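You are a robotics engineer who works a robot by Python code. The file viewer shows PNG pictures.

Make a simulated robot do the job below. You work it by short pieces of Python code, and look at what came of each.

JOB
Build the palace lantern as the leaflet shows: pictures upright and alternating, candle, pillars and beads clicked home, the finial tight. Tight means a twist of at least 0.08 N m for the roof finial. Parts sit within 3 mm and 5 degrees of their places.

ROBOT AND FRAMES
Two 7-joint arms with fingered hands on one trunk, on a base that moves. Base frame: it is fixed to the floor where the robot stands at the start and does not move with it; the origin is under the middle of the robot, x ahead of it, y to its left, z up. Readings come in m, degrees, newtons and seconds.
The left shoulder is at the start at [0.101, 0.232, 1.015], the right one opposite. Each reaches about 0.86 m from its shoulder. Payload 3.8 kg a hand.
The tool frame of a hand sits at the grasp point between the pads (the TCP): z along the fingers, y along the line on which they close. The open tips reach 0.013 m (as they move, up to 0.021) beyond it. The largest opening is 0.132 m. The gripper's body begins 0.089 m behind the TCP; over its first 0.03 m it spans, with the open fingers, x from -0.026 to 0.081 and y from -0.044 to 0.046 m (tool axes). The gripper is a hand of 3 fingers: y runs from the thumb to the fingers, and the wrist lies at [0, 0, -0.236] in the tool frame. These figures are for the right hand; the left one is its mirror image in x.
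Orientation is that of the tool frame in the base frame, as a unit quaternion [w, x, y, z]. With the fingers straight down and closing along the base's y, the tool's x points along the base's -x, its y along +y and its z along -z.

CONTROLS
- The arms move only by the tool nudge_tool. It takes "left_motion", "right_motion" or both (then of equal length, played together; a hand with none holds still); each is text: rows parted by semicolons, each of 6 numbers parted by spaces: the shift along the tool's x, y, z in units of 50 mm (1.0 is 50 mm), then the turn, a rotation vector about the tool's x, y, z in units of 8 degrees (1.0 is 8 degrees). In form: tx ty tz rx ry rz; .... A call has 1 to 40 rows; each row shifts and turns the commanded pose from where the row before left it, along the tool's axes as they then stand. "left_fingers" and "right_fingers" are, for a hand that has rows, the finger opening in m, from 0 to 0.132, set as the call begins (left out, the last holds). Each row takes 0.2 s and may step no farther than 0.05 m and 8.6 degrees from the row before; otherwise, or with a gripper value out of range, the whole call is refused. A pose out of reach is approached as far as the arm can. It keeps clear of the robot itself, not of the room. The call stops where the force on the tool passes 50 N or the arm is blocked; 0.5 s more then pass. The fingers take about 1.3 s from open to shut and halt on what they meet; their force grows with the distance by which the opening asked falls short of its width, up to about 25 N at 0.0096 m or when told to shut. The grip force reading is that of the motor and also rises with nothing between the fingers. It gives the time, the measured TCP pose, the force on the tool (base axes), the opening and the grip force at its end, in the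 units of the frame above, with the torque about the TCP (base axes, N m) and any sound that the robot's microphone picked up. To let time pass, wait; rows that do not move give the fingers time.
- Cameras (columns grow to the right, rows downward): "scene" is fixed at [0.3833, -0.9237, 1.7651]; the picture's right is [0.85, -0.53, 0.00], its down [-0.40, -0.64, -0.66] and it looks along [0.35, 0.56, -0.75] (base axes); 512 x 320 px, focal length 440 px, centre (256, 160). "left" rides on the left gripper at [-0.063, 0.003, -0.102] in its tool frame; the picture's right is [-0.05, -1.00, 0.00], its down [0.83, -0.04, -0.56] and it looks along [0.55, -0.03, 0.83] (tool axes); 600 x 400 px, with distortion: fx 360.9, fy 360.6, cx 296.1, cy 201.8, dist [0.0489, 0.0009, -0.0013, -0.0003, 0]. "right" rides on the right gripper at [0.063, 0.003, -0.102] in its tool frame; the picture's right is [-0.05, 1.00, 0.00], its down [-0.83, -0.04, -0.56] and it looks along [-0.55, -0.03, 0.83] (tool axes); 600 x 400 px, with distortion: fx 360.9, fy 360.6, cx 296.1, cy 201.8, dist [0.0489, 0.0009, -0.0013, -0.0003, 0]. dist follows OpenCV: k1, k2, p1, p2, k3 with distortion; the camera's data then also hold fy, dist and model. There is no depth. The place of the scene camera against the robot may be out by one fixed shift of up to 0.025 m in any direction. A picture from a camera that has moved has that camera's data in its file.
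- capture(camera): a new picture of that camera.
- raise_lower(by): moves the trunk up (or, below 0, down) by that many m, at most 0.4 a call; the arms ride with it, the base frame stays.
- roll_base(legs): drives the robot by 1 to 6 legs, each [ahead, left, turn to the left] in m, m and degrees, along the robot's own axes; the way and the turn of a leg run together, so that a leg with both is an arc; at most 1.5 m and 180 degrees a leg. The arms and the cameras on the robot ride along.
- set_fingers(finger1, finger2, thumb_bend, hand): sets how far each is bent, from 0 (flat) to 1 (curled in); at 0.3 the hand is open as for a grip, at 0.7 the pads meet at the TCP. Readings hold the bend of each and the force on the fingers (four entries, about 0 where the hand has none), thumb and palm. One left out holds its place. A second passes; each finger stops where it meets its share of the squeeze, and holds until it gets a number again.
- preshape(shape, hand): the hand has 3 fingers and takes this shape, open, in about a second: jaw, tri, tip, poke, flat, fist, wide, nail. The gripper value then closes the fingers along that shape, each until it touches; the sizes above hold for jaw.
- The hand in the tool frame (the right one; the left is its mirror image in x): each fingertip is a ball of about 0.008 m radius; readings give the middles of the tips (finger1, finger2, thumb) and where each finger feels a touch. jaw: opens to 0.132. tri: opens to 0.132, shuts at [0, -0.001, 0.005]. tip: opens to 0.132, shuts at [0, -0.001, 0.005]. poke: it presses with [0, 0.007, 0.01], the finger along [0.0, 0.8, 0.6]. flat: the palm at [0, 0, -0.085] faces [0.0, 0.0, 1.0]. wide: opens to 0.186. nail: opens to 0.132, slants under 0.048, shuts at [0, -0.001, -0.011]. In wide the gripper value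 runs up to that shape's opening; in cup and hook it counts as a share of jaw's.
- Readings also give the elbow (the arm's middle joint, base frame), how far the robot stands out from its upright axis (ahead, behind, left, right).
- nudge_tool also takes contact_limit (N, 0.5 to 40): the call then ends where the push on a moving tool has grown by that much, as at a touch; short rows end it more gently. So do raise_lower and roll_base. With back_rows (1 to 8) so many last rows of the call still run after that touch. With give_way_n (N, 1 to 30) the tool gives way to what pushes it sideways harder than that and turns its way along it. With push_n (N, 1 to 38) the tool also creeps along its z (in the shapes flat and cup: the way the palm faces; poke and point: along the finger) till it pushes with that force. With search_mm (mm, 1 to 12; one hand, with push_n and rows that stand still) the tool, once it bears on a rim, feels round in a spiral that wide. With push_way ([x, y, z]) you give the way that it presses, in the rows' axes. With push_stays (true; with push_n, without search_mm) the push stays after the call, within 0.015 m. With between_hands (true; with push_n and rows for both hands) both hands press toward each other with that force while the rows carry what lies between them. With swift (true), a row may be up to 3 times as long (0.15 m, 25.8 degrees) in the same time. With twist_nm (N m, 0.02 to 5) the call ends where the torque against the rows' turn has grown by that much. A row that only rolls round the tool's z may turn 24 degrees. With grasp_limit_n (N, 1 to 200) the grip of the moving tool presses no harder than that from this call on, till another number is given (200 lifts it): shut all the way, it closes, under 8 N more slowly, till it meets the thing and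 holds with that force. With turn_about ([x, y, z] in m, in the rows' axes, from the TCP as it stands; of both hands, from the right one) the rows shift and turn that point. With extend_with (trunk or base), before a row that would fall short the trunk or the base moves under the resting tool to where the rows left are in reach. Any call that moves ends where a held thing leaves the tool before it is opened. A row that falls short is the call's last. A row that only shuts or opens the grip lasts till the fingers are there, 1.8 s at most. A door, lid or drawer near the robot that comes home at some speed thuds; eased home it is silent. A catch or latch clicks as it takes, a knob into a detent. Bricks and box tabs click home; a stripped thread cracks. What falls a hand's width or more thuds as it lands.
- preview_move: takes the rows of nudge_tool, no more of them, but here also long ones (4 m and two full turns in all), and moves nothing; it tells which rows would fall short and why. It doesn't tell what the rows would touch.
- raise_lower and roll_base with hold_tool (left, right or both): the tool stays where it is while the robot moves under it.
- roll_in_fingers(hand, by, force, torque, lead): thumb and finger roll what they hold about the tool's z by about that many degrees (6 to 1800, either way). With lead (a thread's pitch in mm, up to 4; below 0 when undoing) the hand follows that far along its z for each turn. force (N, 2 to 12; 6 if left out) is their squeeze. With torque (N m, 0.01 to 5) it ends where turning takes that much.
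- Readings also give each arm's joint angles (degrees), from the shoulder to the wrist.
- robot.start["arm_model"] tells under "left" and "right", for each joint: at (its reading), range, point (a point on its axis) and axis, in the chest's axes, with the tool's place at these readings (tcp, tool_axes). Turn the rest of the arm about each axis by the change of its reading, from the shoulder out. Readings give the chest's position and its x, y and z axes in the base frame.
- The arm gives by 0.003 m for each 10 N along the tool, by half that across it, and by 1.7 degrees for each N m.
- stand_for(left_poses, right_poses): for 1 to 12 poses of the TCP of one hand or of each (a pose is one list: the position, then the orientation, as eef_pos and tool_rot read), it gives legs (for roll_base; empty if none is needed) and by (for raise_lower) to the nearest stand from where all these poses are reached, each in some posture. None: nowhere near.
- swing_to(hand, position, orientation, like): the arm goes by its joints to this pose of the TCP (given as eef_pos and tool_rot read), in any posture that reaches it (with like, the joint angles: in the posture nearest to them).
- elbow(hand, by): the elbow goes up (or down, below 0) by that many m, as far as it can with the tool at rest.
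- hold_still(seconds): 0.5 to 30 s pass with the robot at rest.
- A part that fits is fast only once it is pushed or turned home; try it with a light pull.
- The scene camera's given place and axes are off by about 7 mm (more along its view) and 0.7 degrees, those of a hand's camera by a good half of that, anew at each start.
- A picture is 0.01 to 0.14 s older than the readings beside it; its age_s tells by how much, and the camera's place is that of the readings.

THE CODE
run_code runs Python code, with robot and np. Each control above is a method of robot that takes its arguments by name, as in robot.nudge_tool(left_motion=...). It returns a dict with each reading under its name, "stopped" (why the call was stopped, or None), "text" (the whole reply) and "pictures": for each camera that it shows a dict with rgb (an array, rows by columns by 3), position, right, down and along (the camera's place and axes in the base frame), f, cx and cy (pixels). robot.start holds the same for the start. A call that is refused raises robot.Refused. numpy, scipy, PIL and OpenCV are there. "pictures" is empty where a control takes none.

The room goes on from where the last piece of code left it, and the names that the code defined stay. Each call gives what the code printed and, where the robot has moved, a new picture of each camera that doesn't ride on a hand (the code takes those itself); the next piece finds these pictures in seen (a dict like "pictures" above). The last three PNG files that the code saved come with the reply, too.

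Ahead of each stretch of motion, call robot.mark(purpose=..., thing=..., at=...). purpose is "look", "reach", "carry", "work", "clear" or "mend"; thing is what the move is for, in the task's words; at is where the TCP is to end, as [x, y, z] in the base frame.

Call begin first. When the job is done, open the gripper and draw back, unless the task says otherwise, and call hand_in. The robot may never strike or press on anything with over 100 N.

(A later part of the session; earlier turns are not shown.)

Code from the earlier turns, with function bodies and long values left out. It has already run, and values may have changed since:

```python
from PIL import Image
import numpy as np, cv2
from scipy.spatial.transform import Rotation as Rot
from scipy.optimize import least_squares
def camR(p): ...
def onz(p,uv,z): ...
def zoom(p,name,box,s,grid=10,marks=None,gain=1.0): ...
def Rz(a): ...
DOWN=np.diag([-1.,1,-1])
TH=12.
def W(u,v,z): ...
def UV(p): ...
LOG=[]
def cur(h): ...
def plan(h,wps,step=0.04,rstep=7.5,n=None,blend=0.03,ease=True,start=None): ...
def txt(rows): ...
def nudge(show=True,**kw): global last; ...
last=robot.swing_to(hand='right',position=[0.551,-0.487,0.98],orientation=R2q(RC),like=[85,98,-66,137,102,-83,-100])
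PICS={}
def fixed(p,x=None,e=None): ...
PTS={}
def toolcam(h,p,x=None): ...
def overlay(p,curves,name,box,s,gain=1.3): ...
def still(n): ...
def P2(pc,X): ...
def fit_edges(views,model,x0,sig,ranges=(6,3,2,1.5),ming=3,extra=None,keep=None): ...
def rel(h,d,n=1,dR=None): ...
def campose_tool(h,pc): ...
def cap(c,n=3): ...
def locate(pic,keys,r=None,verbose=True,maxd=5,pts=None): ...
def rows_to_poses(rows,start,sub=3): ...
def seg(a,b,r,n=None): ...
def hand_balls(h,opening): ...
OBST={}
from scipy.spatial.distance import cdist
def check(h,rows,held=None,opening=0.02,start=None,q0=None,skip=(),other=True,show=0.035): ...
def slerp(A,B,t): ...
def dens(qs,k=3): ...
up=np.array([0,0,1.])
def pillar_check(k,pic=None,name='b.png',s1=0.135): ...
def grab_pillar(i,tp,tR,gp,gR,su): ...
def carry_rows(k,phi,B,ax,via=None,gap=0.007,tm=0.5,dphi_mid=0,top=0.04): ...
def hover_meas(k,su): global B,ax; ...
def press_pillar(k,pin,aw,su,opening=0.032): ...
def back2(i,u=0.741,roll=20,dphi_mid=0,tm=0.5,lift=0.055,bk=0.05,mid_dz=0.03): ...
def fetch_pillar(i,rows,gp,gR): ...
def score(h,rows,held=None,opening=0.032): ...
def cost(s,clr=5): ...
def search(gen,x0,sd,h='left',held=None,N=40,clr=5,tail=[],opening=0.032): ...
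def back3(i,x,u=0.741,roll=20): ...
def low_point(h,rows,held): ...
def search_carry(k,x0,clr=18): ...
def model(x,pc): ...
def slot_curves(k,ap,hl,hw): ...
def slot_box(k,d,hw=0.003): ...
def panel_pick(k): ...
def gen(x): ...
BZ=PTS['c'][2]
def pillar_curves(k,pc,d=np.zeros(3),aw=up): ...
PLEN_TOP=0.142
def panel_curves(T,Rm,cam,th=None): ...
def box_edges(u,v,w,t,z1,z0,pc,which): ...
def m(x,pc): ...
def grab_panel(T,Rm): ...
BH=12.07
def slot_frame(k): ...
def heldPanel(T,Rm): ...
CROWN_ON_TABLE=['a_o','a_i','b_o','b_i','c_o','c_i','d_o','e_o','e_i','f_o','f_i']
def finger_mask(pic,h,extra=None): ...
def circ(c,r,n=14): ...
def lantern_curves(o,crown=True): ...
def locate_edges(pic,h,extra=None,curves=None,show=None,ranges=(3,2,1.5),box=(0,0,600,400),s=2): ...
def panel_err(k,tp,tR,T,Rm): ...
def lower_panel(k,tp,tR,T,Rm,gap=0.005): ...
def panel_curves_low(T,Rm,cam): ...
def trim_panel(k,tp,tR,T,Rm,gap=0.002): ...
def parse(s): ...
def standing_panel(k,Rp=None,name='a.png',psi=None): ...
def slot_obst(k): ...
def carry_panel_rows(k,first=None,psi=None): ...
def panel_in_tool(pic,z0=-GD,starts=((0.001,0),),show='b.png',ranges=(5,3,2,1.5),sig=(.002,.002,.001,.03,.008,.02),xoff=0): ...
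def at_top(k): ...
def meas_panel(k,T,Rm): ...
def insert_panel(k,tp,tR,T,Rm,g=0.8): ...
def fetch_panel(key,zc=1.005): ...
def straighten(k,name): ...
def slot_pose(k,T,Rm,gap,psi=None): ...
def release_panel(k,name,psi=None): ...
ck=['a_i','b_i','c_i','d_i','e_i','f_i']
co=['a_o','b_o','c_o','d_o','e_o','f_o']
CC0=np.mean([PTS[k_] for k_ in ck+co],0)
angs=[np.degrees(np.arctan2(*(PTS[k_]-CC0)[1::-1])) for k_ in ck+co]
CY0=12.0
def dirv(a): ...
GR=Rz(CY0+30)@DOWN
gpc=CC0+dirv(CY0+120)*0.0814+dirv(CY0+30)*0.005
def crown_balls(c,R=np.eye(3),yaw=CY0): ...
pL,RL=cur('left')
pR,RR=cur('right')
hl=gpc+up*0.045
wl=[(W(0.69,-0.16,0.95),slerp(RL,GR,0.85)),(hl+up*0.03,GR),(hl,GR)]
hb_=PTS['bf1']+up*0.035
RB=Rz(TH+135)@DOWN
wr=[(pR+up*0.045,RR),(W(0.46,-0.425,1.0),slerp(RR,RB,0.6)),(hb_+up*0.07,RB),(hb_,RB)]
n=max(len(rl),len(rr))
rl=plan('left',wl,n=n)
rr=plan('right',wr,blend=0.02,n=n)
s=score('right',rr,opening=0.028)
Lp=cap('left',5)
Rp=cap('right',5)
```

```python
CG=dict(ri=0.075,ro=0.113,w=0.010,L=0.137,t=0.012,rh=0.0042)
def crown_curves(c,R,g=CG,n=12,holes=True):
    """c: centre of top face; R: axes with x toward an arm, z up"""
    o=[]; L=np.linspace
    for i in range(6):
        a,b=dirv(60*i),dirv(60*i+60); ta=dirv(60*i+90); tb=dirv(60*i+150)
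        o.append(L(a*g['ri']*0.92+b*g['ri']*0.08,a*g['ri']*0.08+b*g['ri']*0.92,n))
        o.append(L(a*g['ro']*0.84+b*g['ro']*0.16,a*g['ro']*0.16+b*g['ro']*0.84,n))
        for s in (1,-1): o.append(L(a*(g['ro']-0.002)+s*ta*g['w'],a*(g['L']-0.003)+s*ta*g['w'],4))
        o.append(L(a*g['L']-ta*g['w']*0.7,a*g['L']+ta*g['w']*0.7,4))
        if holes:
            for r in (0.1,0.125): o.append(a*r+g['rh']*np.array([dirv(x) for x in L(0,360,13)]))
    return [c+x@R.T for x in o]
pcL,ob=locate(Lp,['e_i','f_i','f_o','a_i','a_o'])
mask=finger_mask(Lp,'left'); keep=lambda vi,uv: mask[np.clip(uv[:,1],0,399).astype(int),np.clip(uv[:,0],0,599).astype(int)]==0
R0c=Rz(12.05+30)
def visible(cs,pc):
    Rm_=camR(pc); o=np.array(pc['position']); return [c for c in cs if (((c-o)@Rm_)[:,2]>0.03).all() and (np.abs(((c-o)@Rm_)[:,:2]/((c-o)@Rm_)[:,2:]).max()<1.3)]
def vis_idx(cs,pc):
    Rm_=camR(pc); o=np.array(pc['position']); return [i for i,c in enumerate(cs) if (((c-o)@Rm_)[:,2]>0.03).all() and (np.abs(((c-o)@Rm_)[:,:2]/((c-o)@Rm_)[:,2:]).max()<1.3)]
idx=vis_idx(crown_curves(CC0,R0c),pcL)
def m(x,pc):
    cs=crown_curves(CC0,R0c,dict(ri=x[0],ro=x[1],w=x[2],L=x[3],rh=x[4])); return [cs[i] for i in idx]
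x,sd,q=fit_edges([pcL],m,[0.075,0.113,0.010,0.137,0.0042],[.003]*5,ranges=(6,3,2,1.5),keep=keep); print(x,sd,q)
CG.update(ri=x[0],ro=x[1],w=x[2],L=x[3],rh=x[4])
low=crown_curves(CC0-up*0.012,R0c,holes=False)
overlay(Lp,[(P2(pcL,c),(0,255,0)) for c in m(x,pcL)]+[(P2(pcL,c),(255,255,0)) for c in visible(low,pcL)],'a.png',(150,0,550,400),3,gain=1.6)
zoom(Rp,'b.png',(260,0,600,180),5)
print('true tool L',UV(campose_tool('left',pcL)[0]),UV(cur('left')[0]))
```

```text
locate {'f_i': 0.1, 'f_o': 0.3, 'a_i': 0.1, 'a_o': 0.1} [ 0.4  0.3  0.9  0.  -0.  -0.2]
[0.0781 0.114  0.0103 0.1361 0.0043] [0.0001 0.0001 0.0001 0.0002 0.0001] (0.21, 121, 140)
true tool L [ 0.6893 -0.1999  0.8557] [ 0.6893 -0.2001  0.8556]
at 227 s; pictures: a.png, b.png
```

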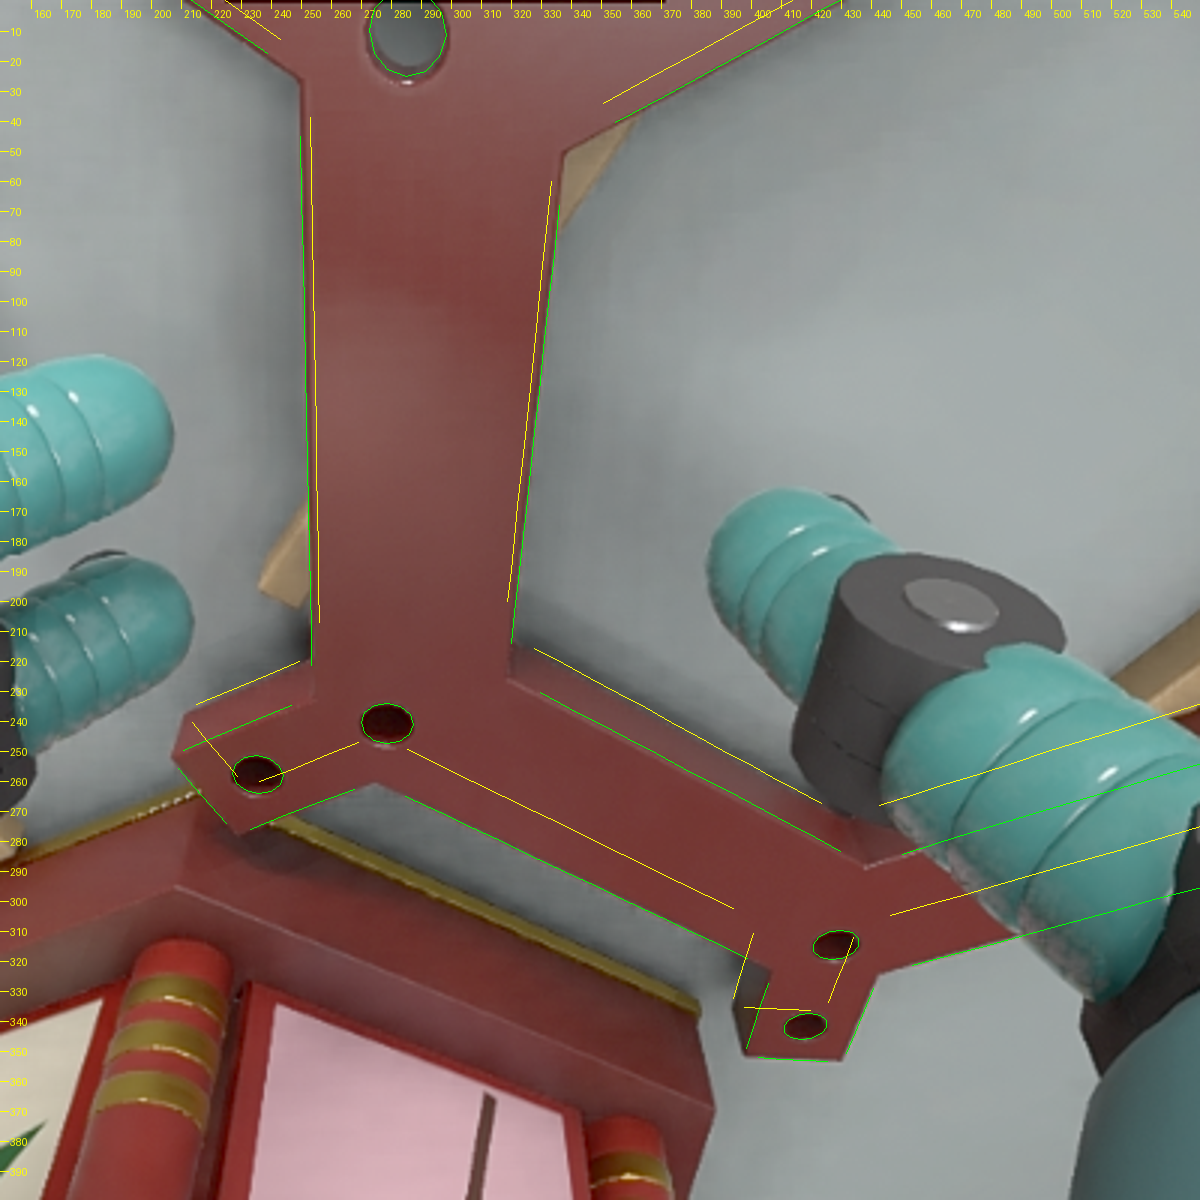

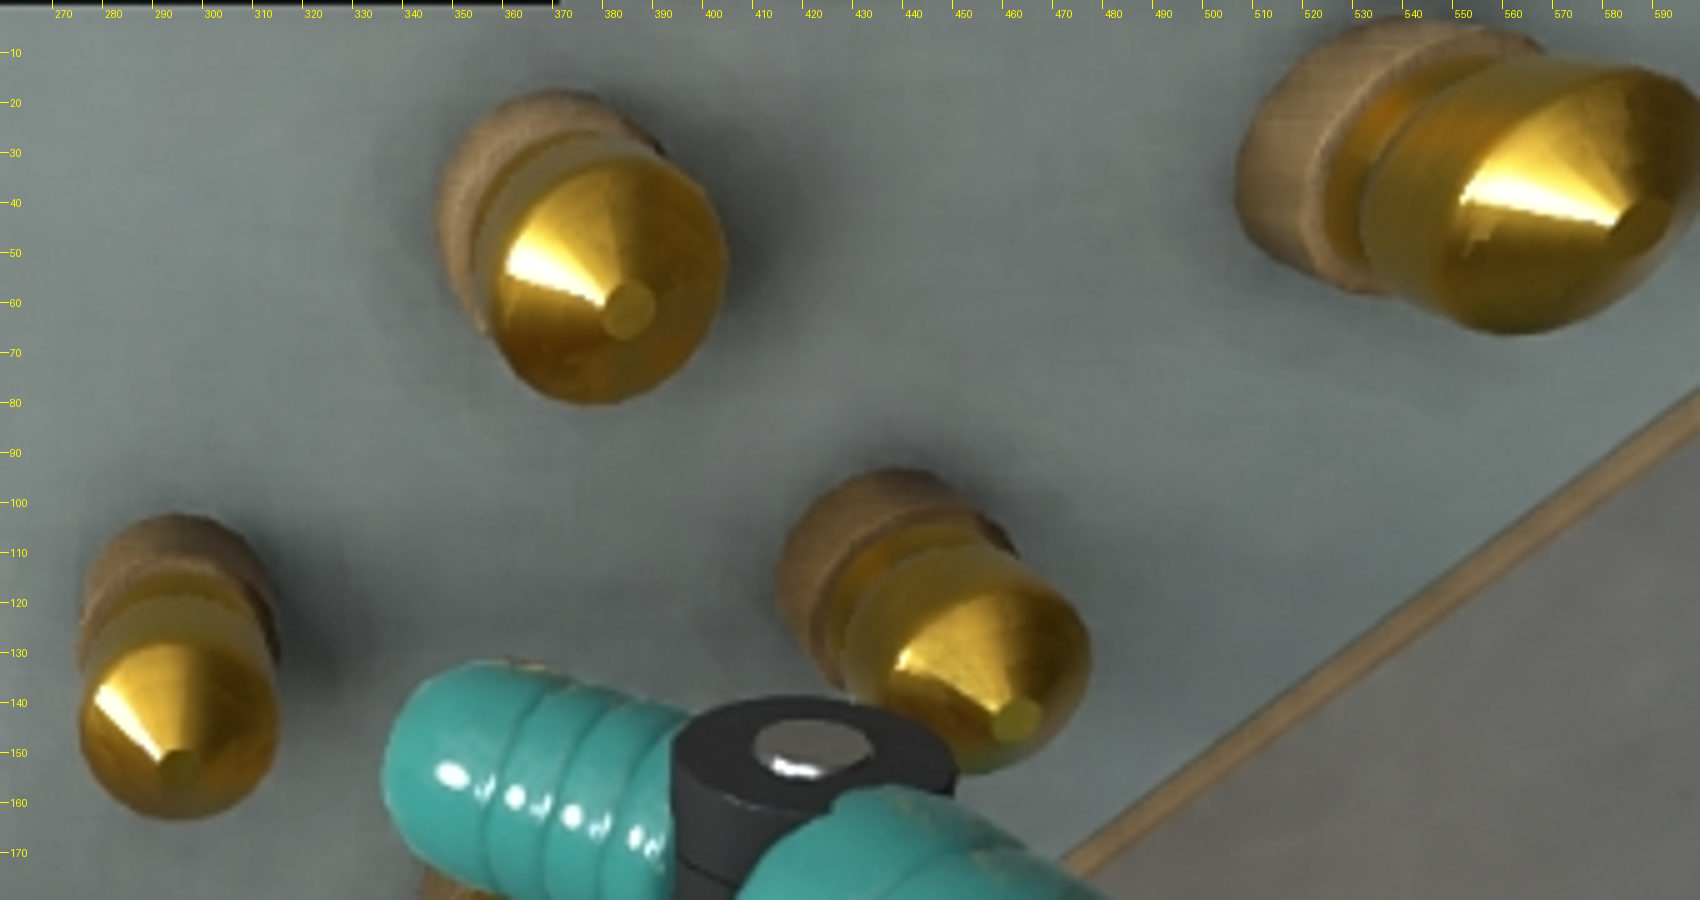

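```python
pcR=fixed(Rp)
tips={'bf1':(295.5,153.5),'bf2':(385.3,61.5),'bn2':(463.5,143.5),'bf3':(589,45.5)}
for k_,uv in tips.items(): print(k_,P2(pcR,PTS[k_])[0].round(1),uv,UV(onz(pcR,uv,0.8287)).round(4))
B={k_:onz(pcR,uv,0.8287) for k_,uv in tips.items()}
def fitcirc(obs,z0,r0):
    def f(x):
        o=[]
        for k_,pts in obs.items():
            for uv in pts:
                p=onz(pcR,uv,x[0]); o.append((np.linalg.norm((p-B[k_])[:2])-x[1])*1000)
        return o
    s=least_squares(f,[z0,r0],x_scale=0.001); print('depth below tip %.1f r %.1f'%((0.8287-s.x[0])*1000,s.x[1]*1000),np.round(s.fun,1)); return s.x
fitcirc({'bf1':[(295,128.5),(295,163.5),(275.5,145),(315.5,145)],'bf2':[(381,31.5),(378,80.5),(405,53),(357.5,57)],'bf3':[(548.5,45),(565,17)]},0.82,0.008)
fitcirc({'bf1':[(295,118.5),(279,128),(312,129)],'bn2':[(428.5,128),(450,108.5)],'bf3':[(532,43),(545,19)]},0.81,0.008)
fitcirc({'bf1':[(295,113.5),(281,123)],'bn2':[(424.5,126),(447,104)],'bf3':[(524.5,40),(540,15)],'bf2':[(354,50),(375,25.5)]},0.805,0.008)
fitcirc({'bf1':[(295,111)],'bn2':[(421,125),(447,101)],'bf3':[(520,40),(550,5)],'bf2':[(350,48)]},0.805,0.009)
fitcirc({'bf1':[(295,102),(277,116),(314,119)],'bn2':[(414.5,116),(439,93)],'bf3':[(506.5,36)],'bf2':[(372,17.5),(346.5,42)]},0.795,0.009)
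```

```text
bf1 [295.3 154.6] (295.5, 153.5) [ 0.4718 -0.4387  0.8287]
bf2 [384.4  63.6] (385.3, 61.5) [ 0.4719 -0.4892  0.8287]
bn2 [461.1 144.8] (463.5, 143.5) [ 0.4214 -0.4895  0.8287]
bf3 [510.7 -67. ] (589, 45.5) [ 0.4212 -0.54    0.8287]
depth below tip 8.3 r 9.1 [-1.1  0.1 -0.1 -0.  -0.3  0.   0.1  0.  -0.3  1.5]
depth below tip 20.4 r 8.3 [-0.3  0.1  0.1 -0.  -0.3 -0.   0.4]
depth below tip 27.2 r 8.0 [-0.  -0.3  0.3 -0.1 -0.2  0.2 -0.   0.1]
depth below tip 26.1 r 10.0 [-0.4  0.1 -0.4  0.2  0.6 -0.2]
depth below tip 38.4 r 9.8 [ 0.  -0.   0.   0.1 -0.2  0.1 -0.1  0.1]
at 227 s; pictures: none, as the robot has not moved
```

```python
rail=[onz(pcL,uv,0.8015) for uv in [(236,194),(252,167),(249,201)]]; print([UV(p).round(4) for p in rail])
gpc=CC0+dirv(12.05+120)*0.0832+dirv(12.05+30)*0.005; gpc[2]=0.8075+0.0045; GR=Rz(12.05+30)@DOWN
e=np.linspace(rail[0],rail[0]+(rail[1]-rail[0])*4,60)
for yy in (0.036,0.03,0.0236):
    tip=gpc+GR@np.array([0.012,yy,0.005]); print(yy,UV(tip).round(4),round(np.linalg.norm(e-tip,axis=1).min()*1000-8,1))
```

```text
[array([ 0.6424, -0.194 ,  0.8015]), array([ 0.6598, -0.1933,  0.8015]), array([ 0.6422, -0.2013,  0.8015])]
0.036 [ 0.6582 -0.1724  0.807 ] 13.7
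0.03 [ 0.6612 -0.1776  0.807 ] 8.6
0.0236 [ 0.6644 -0.1831  0.807 ] 3.4
at 227 s; pictures: none, as the robot has not moved
```

```python
BEADZ=0.8287; BD=0.0125
def bead_grip(tip,R): 
    p=np.array([tip[0],tip[1],BEADZ-BD+0.0045]); return p-R[:,1]*0.002
gb=bead_grip(B['bf1'],RB)
tpL,tRL=campose_tool('left',pcL)
rl=plan('left',[(gpc,GR)],start=(tpL,tRL),n=4); rr=plan('right',[(gb,RB)],n=4)
r=nudge(left_motion=txt(rl),right_motion=txt(rr))
print(UV(gpc),UV(gb))
Lp=cap('left',4); Rp=cap('right',4)
im=Image.new('RGB',(1800,600)); im.paste(Image.fromarray(Lp['rgb']).resize((900,600),Image.BICUBIC),(0,0)); im.paste(Image.fromarray(Rp['rgb']).resize((900,600),Image.BICUBIC),(900,0)); im.save('a.png')
for h,p in (('left',gpc),('right',gb)): print(h,((p-cur(h)[0])@cur(h)[1]*1000).round(1))
```

```text
left p [ 0.7127 -0.0497  0.8145] uv [ 0.6868 -0.1968] F [0.8, 0.8, 0.0] T [0.01, 0.01, -0.01] open 0.0554 g 0.0 q [  86   34  -69   68 -102   84   -9] elb [0.472 0.01  1.087]
right p [ 0.5537 -0.3271  0.8177] uv [ 0.4736 -0.4351] F [-0.1, -0.2, -0.3] T [-0.01, -0.04, 0.01] open 0.0288 g 0.0 q [ 100   59 -100  126   79  -65 -135] elb [ 0.445 -0.702  1.187]
  >> left joints allow a turn about the tool's z of: [160.0, -200.0] | right joints allow a turn about the tool's z of: [310.0, -40.0]
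[ 0.6867 -0.1975  0.812 ] [ 0.4732 -0.4373  0.8207]
left [ 0.5 -0.5  2.5]
right [ 1.3  1.8 -3. ]
at 228 s; pictures: scene, a.png
```

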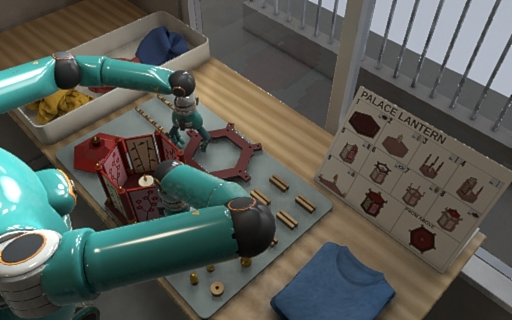

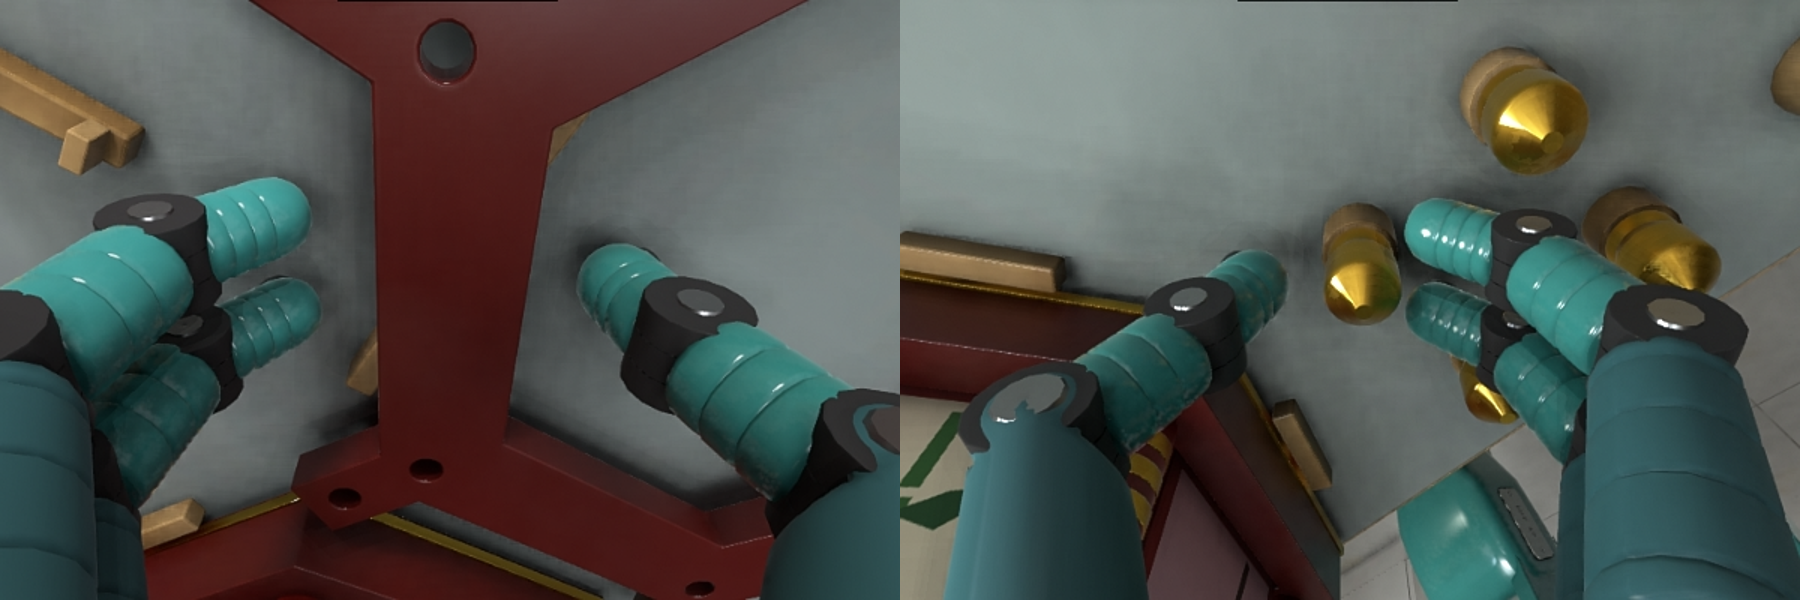

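```python
def trim(h,p,g=0.7):
    return rel(h,(p-cur(h)[0])*g,1)
r=nudge(left_motion=txt(trim('left',gpc,0.9)),right_motion=txt(trim('right',gb,0.7)))
for h,p in (('left',gpc),('right',gb)): print(h,((p-cur(h)[0])@cur(h)[1]*1000).round(1))
print(last['left_fingertips'],last['right_fingertips'])
Rp=cap('right',4); PICS['R31']=Rp; zoom(Rp,'a.png',(220,110,400,250),6)
```

```text
left p [ 0.7125 -0.0498  0.8115] uv [ 0.6866 -0.1968] F [0.5, -0.2, 0.4] T [-0.01, -0.02, 0.01] open 0.0554 g 0.1 q [  86   34  -69   68 -102   84   -9] elb [0.473 0.015 1.086]
right p [ 0.5538 -0.3294  0.8219] uv [ 0.4732 -0.4373] F [-0.5, -0.1, 0.1] T [0.01, 0.01, -0.01] open 0.0288 g 0.0 q [ 100   59 -100  126   79  -65 -135] elb [ 0.443 -0.704  1.189]
  >> left joints allow a turn about the tool's z of: [160.0, -200.0] | right joints allow a turn about the tool's z of: [310.0, -40.0]
left [ 0.3 -0.6 -0.5]
right [-0.  -0.1  1.2]
[[-0.0114, 0.0365, 0.0047], [0.0124, 0.0345, 0.0054], [0.0004, -0.037, 0.0045]] [[0.0114, 0.0224, 0.0056], [-0.0117, 0.0221, 0.005], [-0.0002, -0.0227, 0.0033]]
at 228 s; pictures: scene, a.png
```

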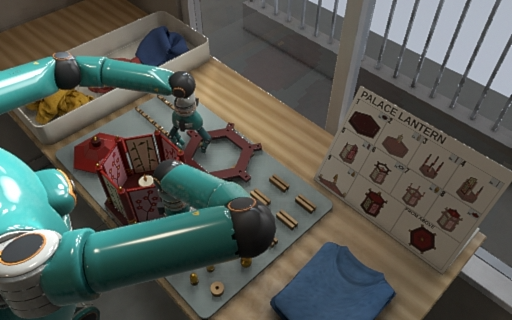

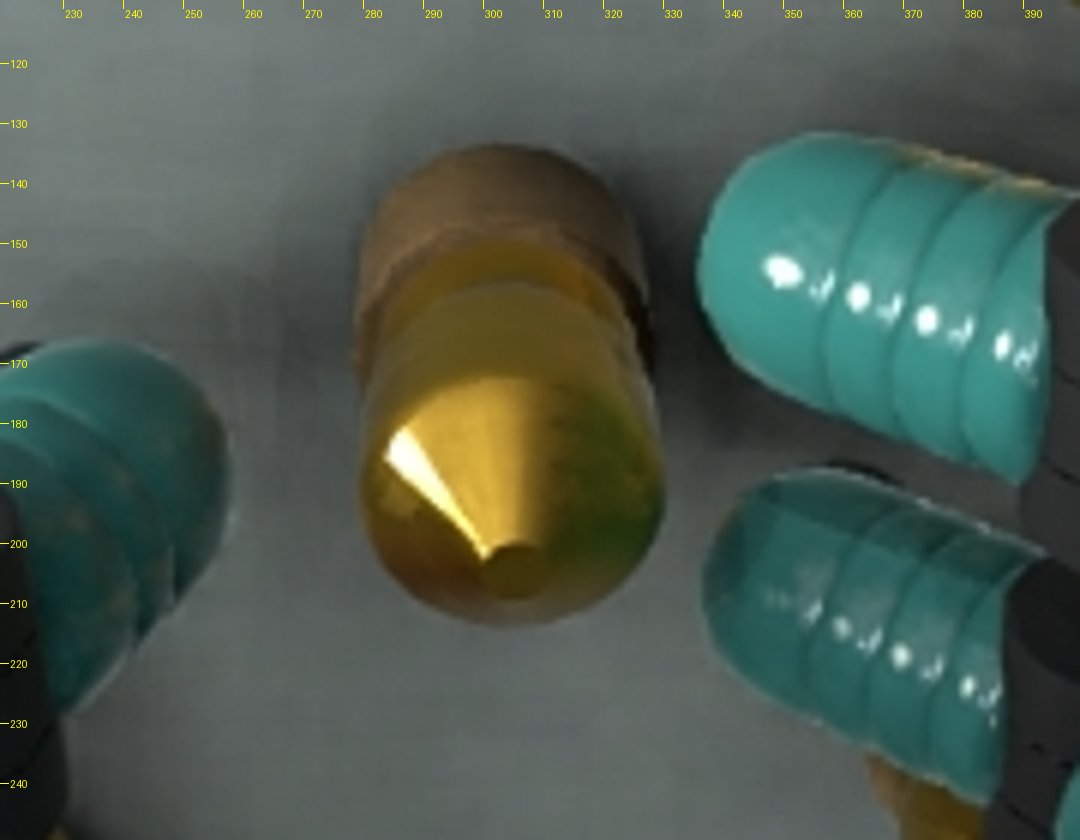

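```python
pc2=fixed(Rp); tip=onz(pc2,(305,204.5),BEADZ); print(UV(tip), ((tip-cur('right')[0])@cur('right')[1]*1000).round(1))
def fc(pts,z0,r0):
    s=least_squares(lambda x:[(np.linalg.norm((onz(pc2,uv,x[0])-tip)[:2])-x[1])*1000 for uv in pts],[z0,r0],x_scale=0.001); print('depth %.1f r %.1f'%((BEADZ-s.x[0])*1000,s.x[1]*1000),np.round(s.fun,1))
fc([(305,172),(305,213.7),(279.8,191),(330.3,192),(290,177.5),(320,177)],0.82,0.009)
fc([(304,156.5),(290,161),(318,160.5),(285,166)],0.81,0.009)
fc([(303,149.5),(288,156),(318,154),(283.5,164)],0.803,0.008)
fc([(305,199.7),(305,209.3),(299.8,204.5),(310.3,204.5)],0.8287,0.002)
r=nudge(left_motion=still(4),right_motion=still(4),left_fingers=0.0,right_fingers=0.0)
print(last['left_finger forces'],last['left_fingertips']); print(last['right_finger forces'],last['right_fingertips'])
Lp=cap('left',4); Rp=cap('right',4); PICS['R32']=Rp
zoom(Rp,'b.png',(220,110,400,250),6); Image.fromarray(Lp['rgb']).resize((1200,800),Image.BICUBIC).save('a.png')
```

```text
[ 0.4723 -0.4391  0.8287] [ 0.6  1.9 -6.8]
depth 6.6 r 8.7 [ 0.1 -0.2  0.   0.4 -0.3 -0.1]
depth 19.2 r 8.3 [-0.  -0.1  0.2 -0.1]
depth 25.9 r 8.0 [-0.1 -0.1  0.3 -0.1]
depth -0.0 r 1.9 [ 0.1  0.1 -0.1 -0.1]
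left p [ 0.7125 -0.0497  0.8113] uv [ 0.6866 -0.1968] F [-0.1, -0.6, 0.1] T [0.03, 0.03, -0.02] open 0.027 g 24.8 q [  86   34  -69   68 -102   84   -9] elb [0.473 0.015 1.086]
right p [ 0.5536 -0.3293  0.8219] uv [ 0.473  -0.4372] F [0.1, 1.0, -0.1] T [0.01, 0.03, -0.02] open 0.0104 g 17.3 q [ 100   59 -100  126   79  -65 -135] elb [ 0.443 -0.704  1.189]
  >> left joints allow a turn about the tool's z of: [160.0, -200.0] | right joints allow a turn about the tool's z of: [310.0, -40.0]
[11.3, 12.0, 0.0, 0.1, 23.4, 0.0] [[-0.0119, 0.0196, 0.0054], [0.012, 0.0203, 0.005], [0.0004, -0.0216, 0.0041]]
[7.6, 8.1, 0.1, 0.0, 15.4, 0.0] [[0.0114, 0.0122, 0.0047], [-0.0122, 0.0106, 0.0051], [0.0001, -0.0114, 0.0026]]
at 231 s; pictures: scene, b.png, a.png
```

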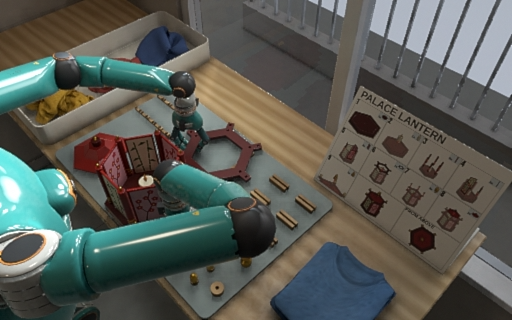

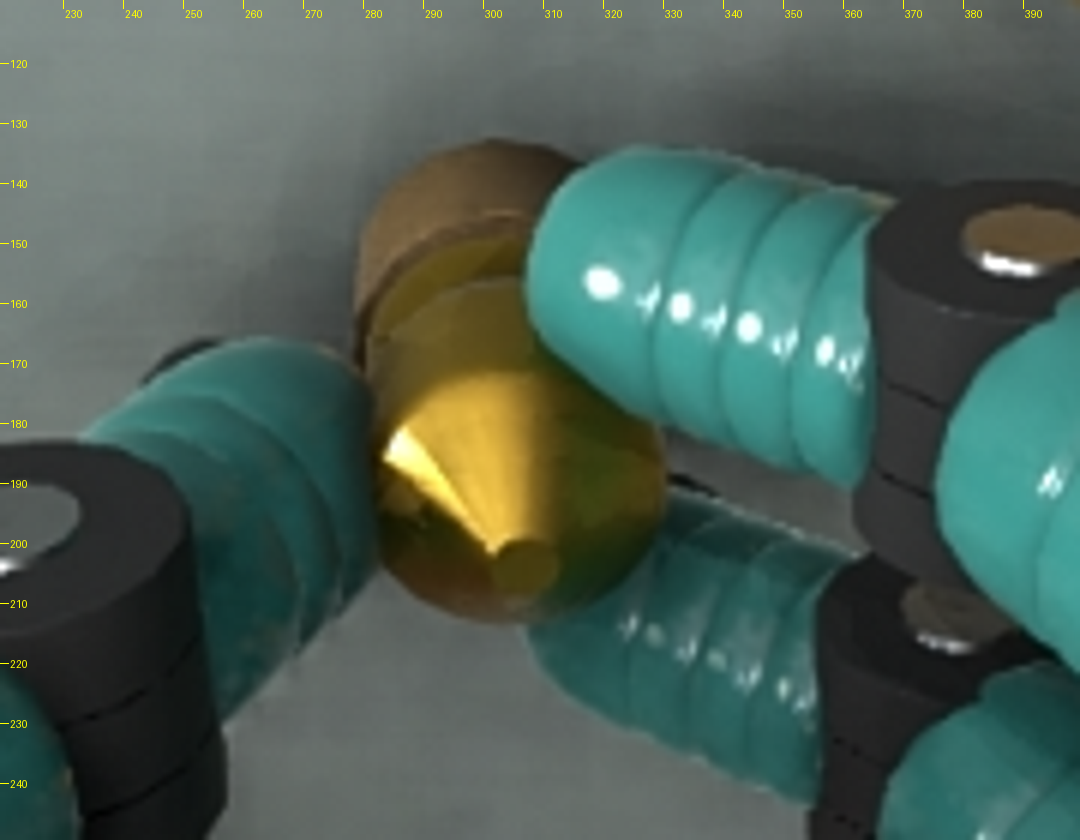

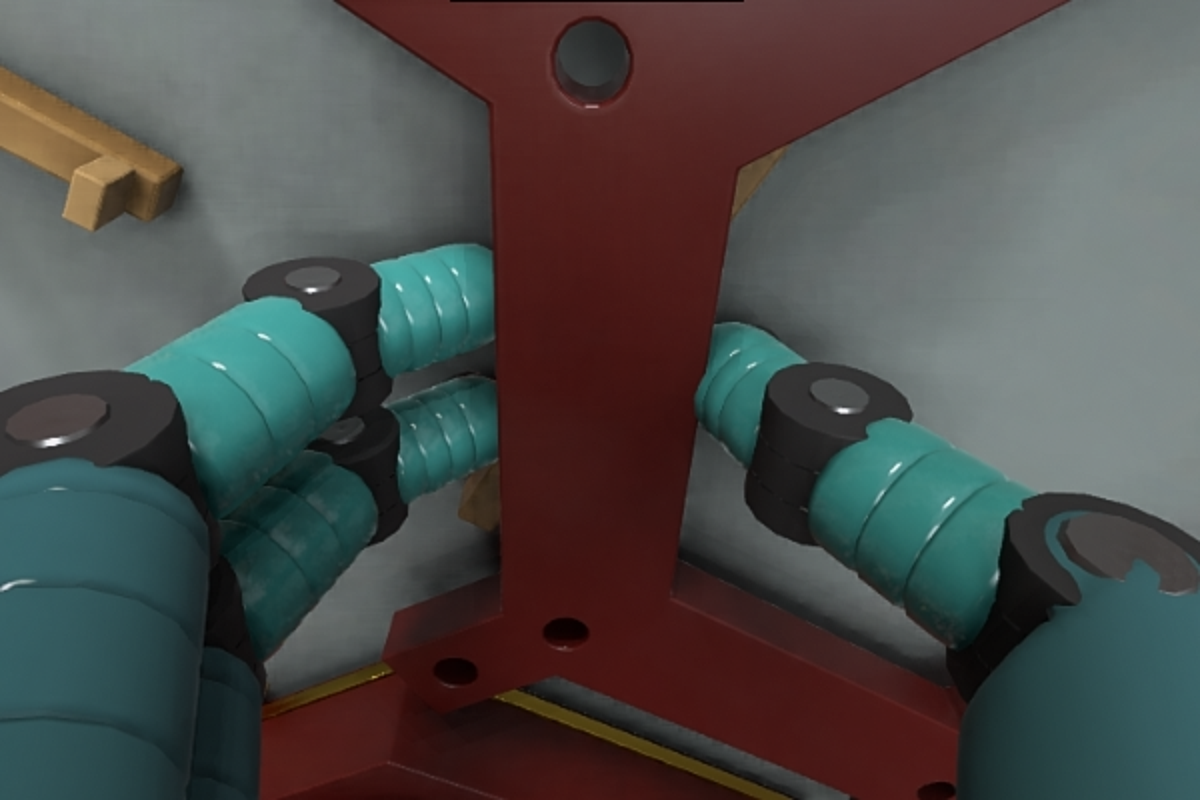

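```python
def crown_in_tool(Lp,c0,R0_,show='a.png',ranges=(8,4,2,1.5),sig=(.002,.002,.002,.04,.02,.02)):
    tc=toolcam('left',Lp); mask=finger_mask(Lp,'left'); keep=lambda vi,uv: mask[np.clip(uv[:,1],0,399).astype(int),np.clip(uv[:,0],0,599).astype(int)]==0
    idx=vis_idx(crown_curves(c0,R0_),tc); piv=np.array([0,0,0.005])
    def un(x):
        Q=Rot.from_rotvec(x[3:]).as_matrix(); return piv+x[:3]+Q@(c0-piv),Q@R0_
    def m(x,pc):
        cs=crown_curves(*un(x)); return [cs[i] for i in idx]
    res=[fit_edges([tc],m,[0,0,0,a,0,0],sig,ranges=ranges,keep=keep) for a in np.radians([0,2,-2,4,-4])]
    x,sd,q=max(res,key=lambda r:r[2][1]-r[2][0]*10)
    print('crown change mm',(x[:3]*1000).round(1),'deg',np.degrees(x[3:]).round(2),'sd',np.degrees(sd[3:]).round(2),q)
    if show: overlay(Lp,[(P2(tc,c),(0,255,0)) for c in m(x,tc)],show,(0,0,600,400),2.2,gain=1.5)
    return un(x)
pL,RL=cur('left'); Ct,CRt=crown_in_tool(Lp,RL.T@(CC0-pL),RL.T@R0c,show=None); Ct0,CRt0=Ct,CRt
print(Ct, Rot.from_matrix(CRt@(RL.T@R0c).T).as_rotvec(degrees=True))
del OBST['crownT'], OBST['bf1']; CROWN_ON_TABLE.clear()
robot.mark(purpose='carry',thing='crown',at=(gpc+PTS['c']-CC0+up*(PLEN_TOP+0.012)).tolist())
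r=nudge(left_motion=txt(plan('left',[(pL+up*0.03+W(0.002,0,0),RL)],n=4)),right_motion=txt(plan('right',[(cur('right')[0]+up*0.03,cur('right')[1])],n=4)))
print(last['left_finger forces'],last['left_fingertips']); print(last['right_finger forces'],last['right_fingertips'])
Lp=cap('left',4); Rp=cap('right',4); Ct,CRt=crown_in_tool(Lp,Ct0,CRt0); zoom(Rp,'b.png',(220,110,400,250),6)
```

```text
crown change mm [-0.2  0.5 -0.7] deg [-0.14 -0.15 -0.04] sd [0.1  0.09 0.04] (0.17, 92, 95)
[ 0.0049 -0.0834 -0.0026] [-0.1411 -0.1487 -0.0415]
left p [ 0.7143 -0.0518  0.8398] uv [ 0.6879 -0.1992] F [0.1, -0.3, -1.6] T [0.1, 0.03, -0.01] open 0.027 g 24.9 q [  88   35  -68   69 -101   86   -9] elb [0.478 0.014 1.102]
right p [ 0.554  -0.3291  0.8528] uv [ 0.4735 -0.4371] F [-0.1, 0.6, 0.1] T [-0.01, -0.02, -0.02] open 0.0104 g 17.6 q [ 103   61  -98  128   84  -67 -136] elb [ 0.438 -0.71   1.208]
  >> left joints allow a turn about the tool's z of: [160.0, -180.0] | right joints allow a turn about the tool's z of: [310.0, -30.0]
[11.3, 11.9, 0.0, 0.0, 23.4, 0.1] [[-0.0119, 0.0196, 0.0054], [0.012, 0.0203, 0.005], [0.0004, -0.0216, 0.0041]]
[7.8, 8.0, 0.0, 0.1, 15.3, 0.1] [[0.0114, 0.0122, 0.0047], [-0.0122, 0.0106, 0.0051], [0.0001, -0.0114, 0.0026]]
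crown change mm [ 0.  0. -0.] deg [-0.62 -0.   -0.02] sd [0.11 0.09 0.04] (0.22, 88, 96)
at 232 s; pictures: scene, a.png, b.png
```

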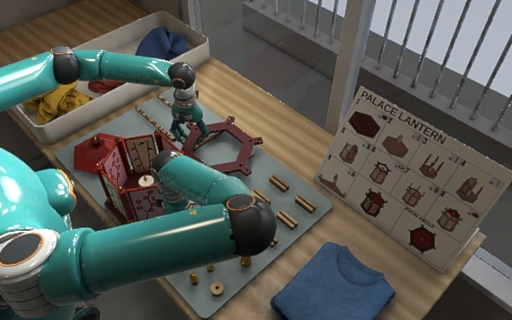

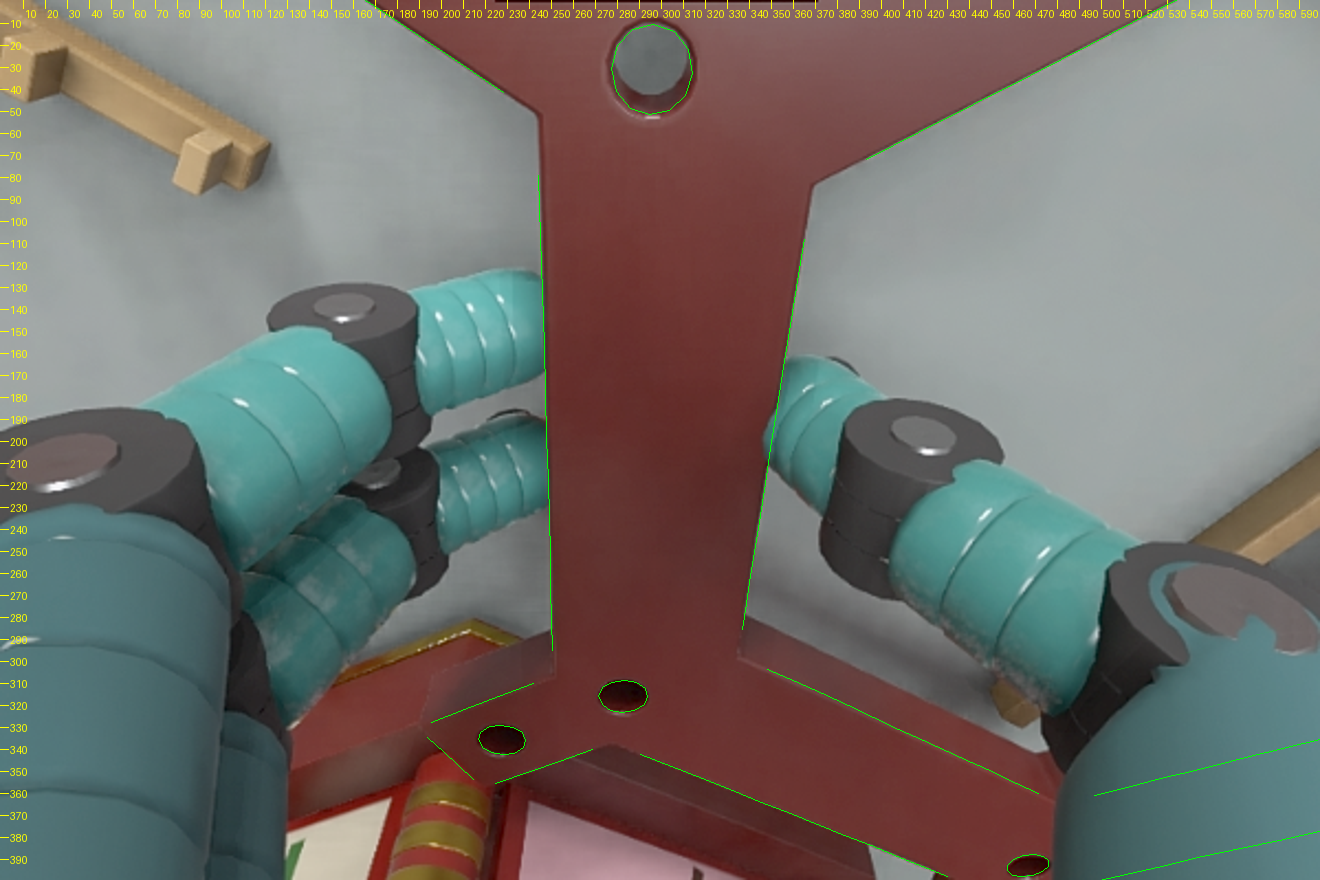

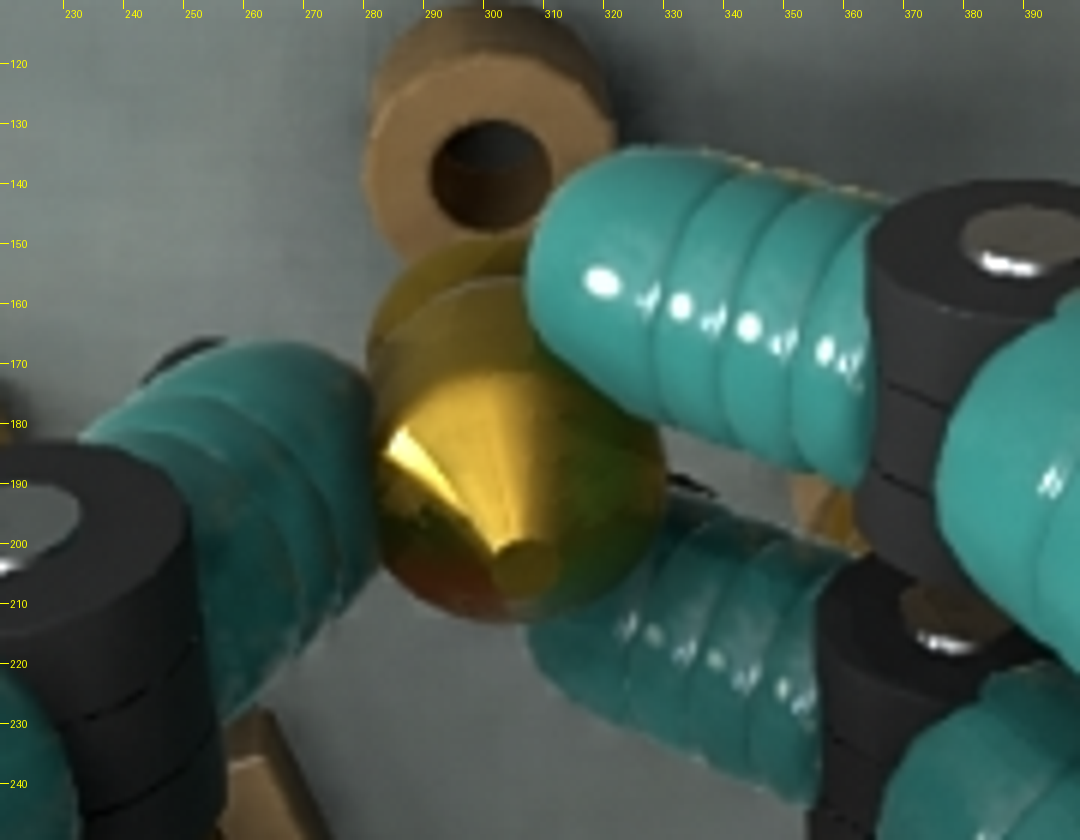

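```python
Cc3=PTS['c'].copy(); Cc3[2]=BZ; CTOP=BZ+PLEN_TOP+0.012; RCw=Rz(BH+30)
def crown_pose(gap,Ct,CRt):
    R=RCw@CRt.T; return np.array([Cc3[0],Cc3[1],CTOP+gap])-R@Ct,R
heldC=lambda Ct,CRt: crown_balls(Ct,CRt,yaw=-30)
pL,RL=cur('left'); hp,hR=crown_pose(0.020,Ct,CRt); print(UV(hp))
wl=[(pL+W(0.004,0,0.10),RL),(np.r_[(pL+W(0.004,0,0))[:2],hp[2]+0.02],slerp(RL,hR,0.5)),(hp+W(0.03,0,0.014),hR),(hp,hR)]
pR,RR=cur('right'); wait=W(0.535,-0.475,1.015)
wr=[(pR+W(0.005,-0.01,0.04),RR),(wait-up*0.04,RR),(wait,RR)]
rl=plan('left',wl,blend=0.025,step=0.033); rr=plan('right',wr,n=len(rl))
check('left',rl,heldC(Ct,CRt),opening=0.03,other=False); check('right',rr,opening=0.012,other=False)
PL=rows_to_poses(rl,cur('left')); PRr=rows_to_poses(rr,cur('right')); hb=hand_balls('right',0.012); hc=heldC(Ct,CRt)
def gapb(a,b): return (cdist(a[:,:3],b[:,:3])-a[:,3:]-b[:,3]).min()
def tw(b,p,R): return np.c_[b[:,:3]@R.T+p,b[:,3]]
print(min(gapb(tw(hb,*a),tw(hc,*b)) for a,b in zip(PRr,PL)))
print(robot.preview_move(left_motion=txt(rl+[np.array([0,0,0.4,0,0,0])]),right_motion=txt(rr+[np.zeros(6)]))['text'][:100])
```

```text
[ 0.4499 -0.1935  0.9926]
14 rows; clear mm: {'hand-Pfl': (20, 10), 'hand-Pl': (15, 12), 'hand-S1': (32, 12), 'hand-S2': (24, 14), 'held-Pr': (4, 14), 'held-Pfr': (4, 14), 'held-Pnr': (4, 14), 'held-Pfl': (4, 14), 'held-Pnl': (4, 14), 'held-Pl': (4, 14), 'held-S5': (22, 14), 'held-S3': (22, 14), 'held-S1': (22, 14), 'held-S0': (22, 14), 'held-S2': (22, 14), 'held-S4': (22, 14)} | q [ 94.  55. -57. 130. -81.  99.  36.] elb [0.45  0.104 1.177] ikerr 0.0
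14 rows; clear mm: {'hand-Pr': (19, 1), 'hand-S5': (29, 1), 'hand-S4': (34, 1), 'hand-bn1': (28, 1), 'hand-bf2': (27, 1)} | q [ 117.   72.  -88.  117.  108.  -82. -158.] elb [ 0.393 -0.736  1.282] ikerr 0.0
0.023868786966505174
every row is in reach
left fingertips at the last pose, as now bent (base frame): [[0.476, -0.072, 0
at 232 s; pictures: scene
```

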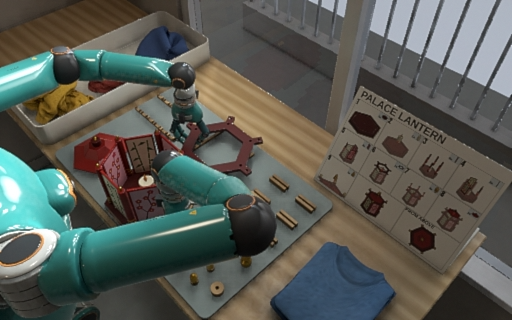

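```python
RW=Rz(TH+105)@DOWN; wait=W(0.52,-0.475,1.015)
wr=[(pR+W(0.003,-0.01,0.04),RR),(wait-up*0.04,slerp(RR,RW,0.85)),(wait,RW)]
rr=plan('right',wr,n=len(rl)); check('right',rr,opening=0.012,other=False); PRr=rows_to_poses(rr,cur('right'))
print(min(gapb(tw(hb,*a),tw(hc,*b)) for a,b in zip(PRr,PL))); assert len(rr)==len(rl)
r=nudge(left_motion=txt(rl),right_motion=txt(rr))
Lp=cap('left',5); Rp=cap('right',5); Ct,CRt=crown_in_tool(Lp,Ct,CRt); print(Rot.from_matrix(CRt@CRt0.T).as_rotvec(degrees=True))
Image.fromarray(Rp['rgb']).resize((1320,880),Image.BICUBIC).save('b.png')
```

```text
14 rows; clear mm: {'hand-Pr': (19, 1), 'hand-S5': (29, 1), 'hand-S4': (34, 1), 'hand-bn1': (28, 1), 'hand-bf2': (27, 1)} | q [ 119.   74.  -89.  120.  109.  -81. -126.] elb [ 0.386 -0.74   1.287] ikerr 0.0
0.03763397007879171
left p [ 0.4807 -0.094   0.9926] uv [ 0.4507 -0.1919] F [-0.1, 0.4, -1.4] T [0.05, 0.01, -0.01] open 0.027 g 25.7 q [ 96  57 -59 131 -80  97  35] elb [0.446 0.109 1.187]
right p [ 0.6075 -0.3573  1.0128] uv [ 0.5199 -0.4758] F [0.6, -0.8, -0.1] T [0.0, 0.0, 0.05] open 0.01 g 17.8 q [ 119   74  -90  120  109  -81 -127] elb [ 0.387 -0.741  1.285]
  >> left joints allow a turn about the tool's z of: [200.0, -140.0] | right joints allow a turn about the tool's z of: [320.0, -40.0]
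crown change mm [-0.1 -0.   0. ] deg [-0.12 -0.04 -0.06] sd [0.1  0.1  0.04] (0.24, 90, 95)
[-0.7341 -0.0446 -0.0707]
at 235 s; pictures: scene, a.png, b.png
```

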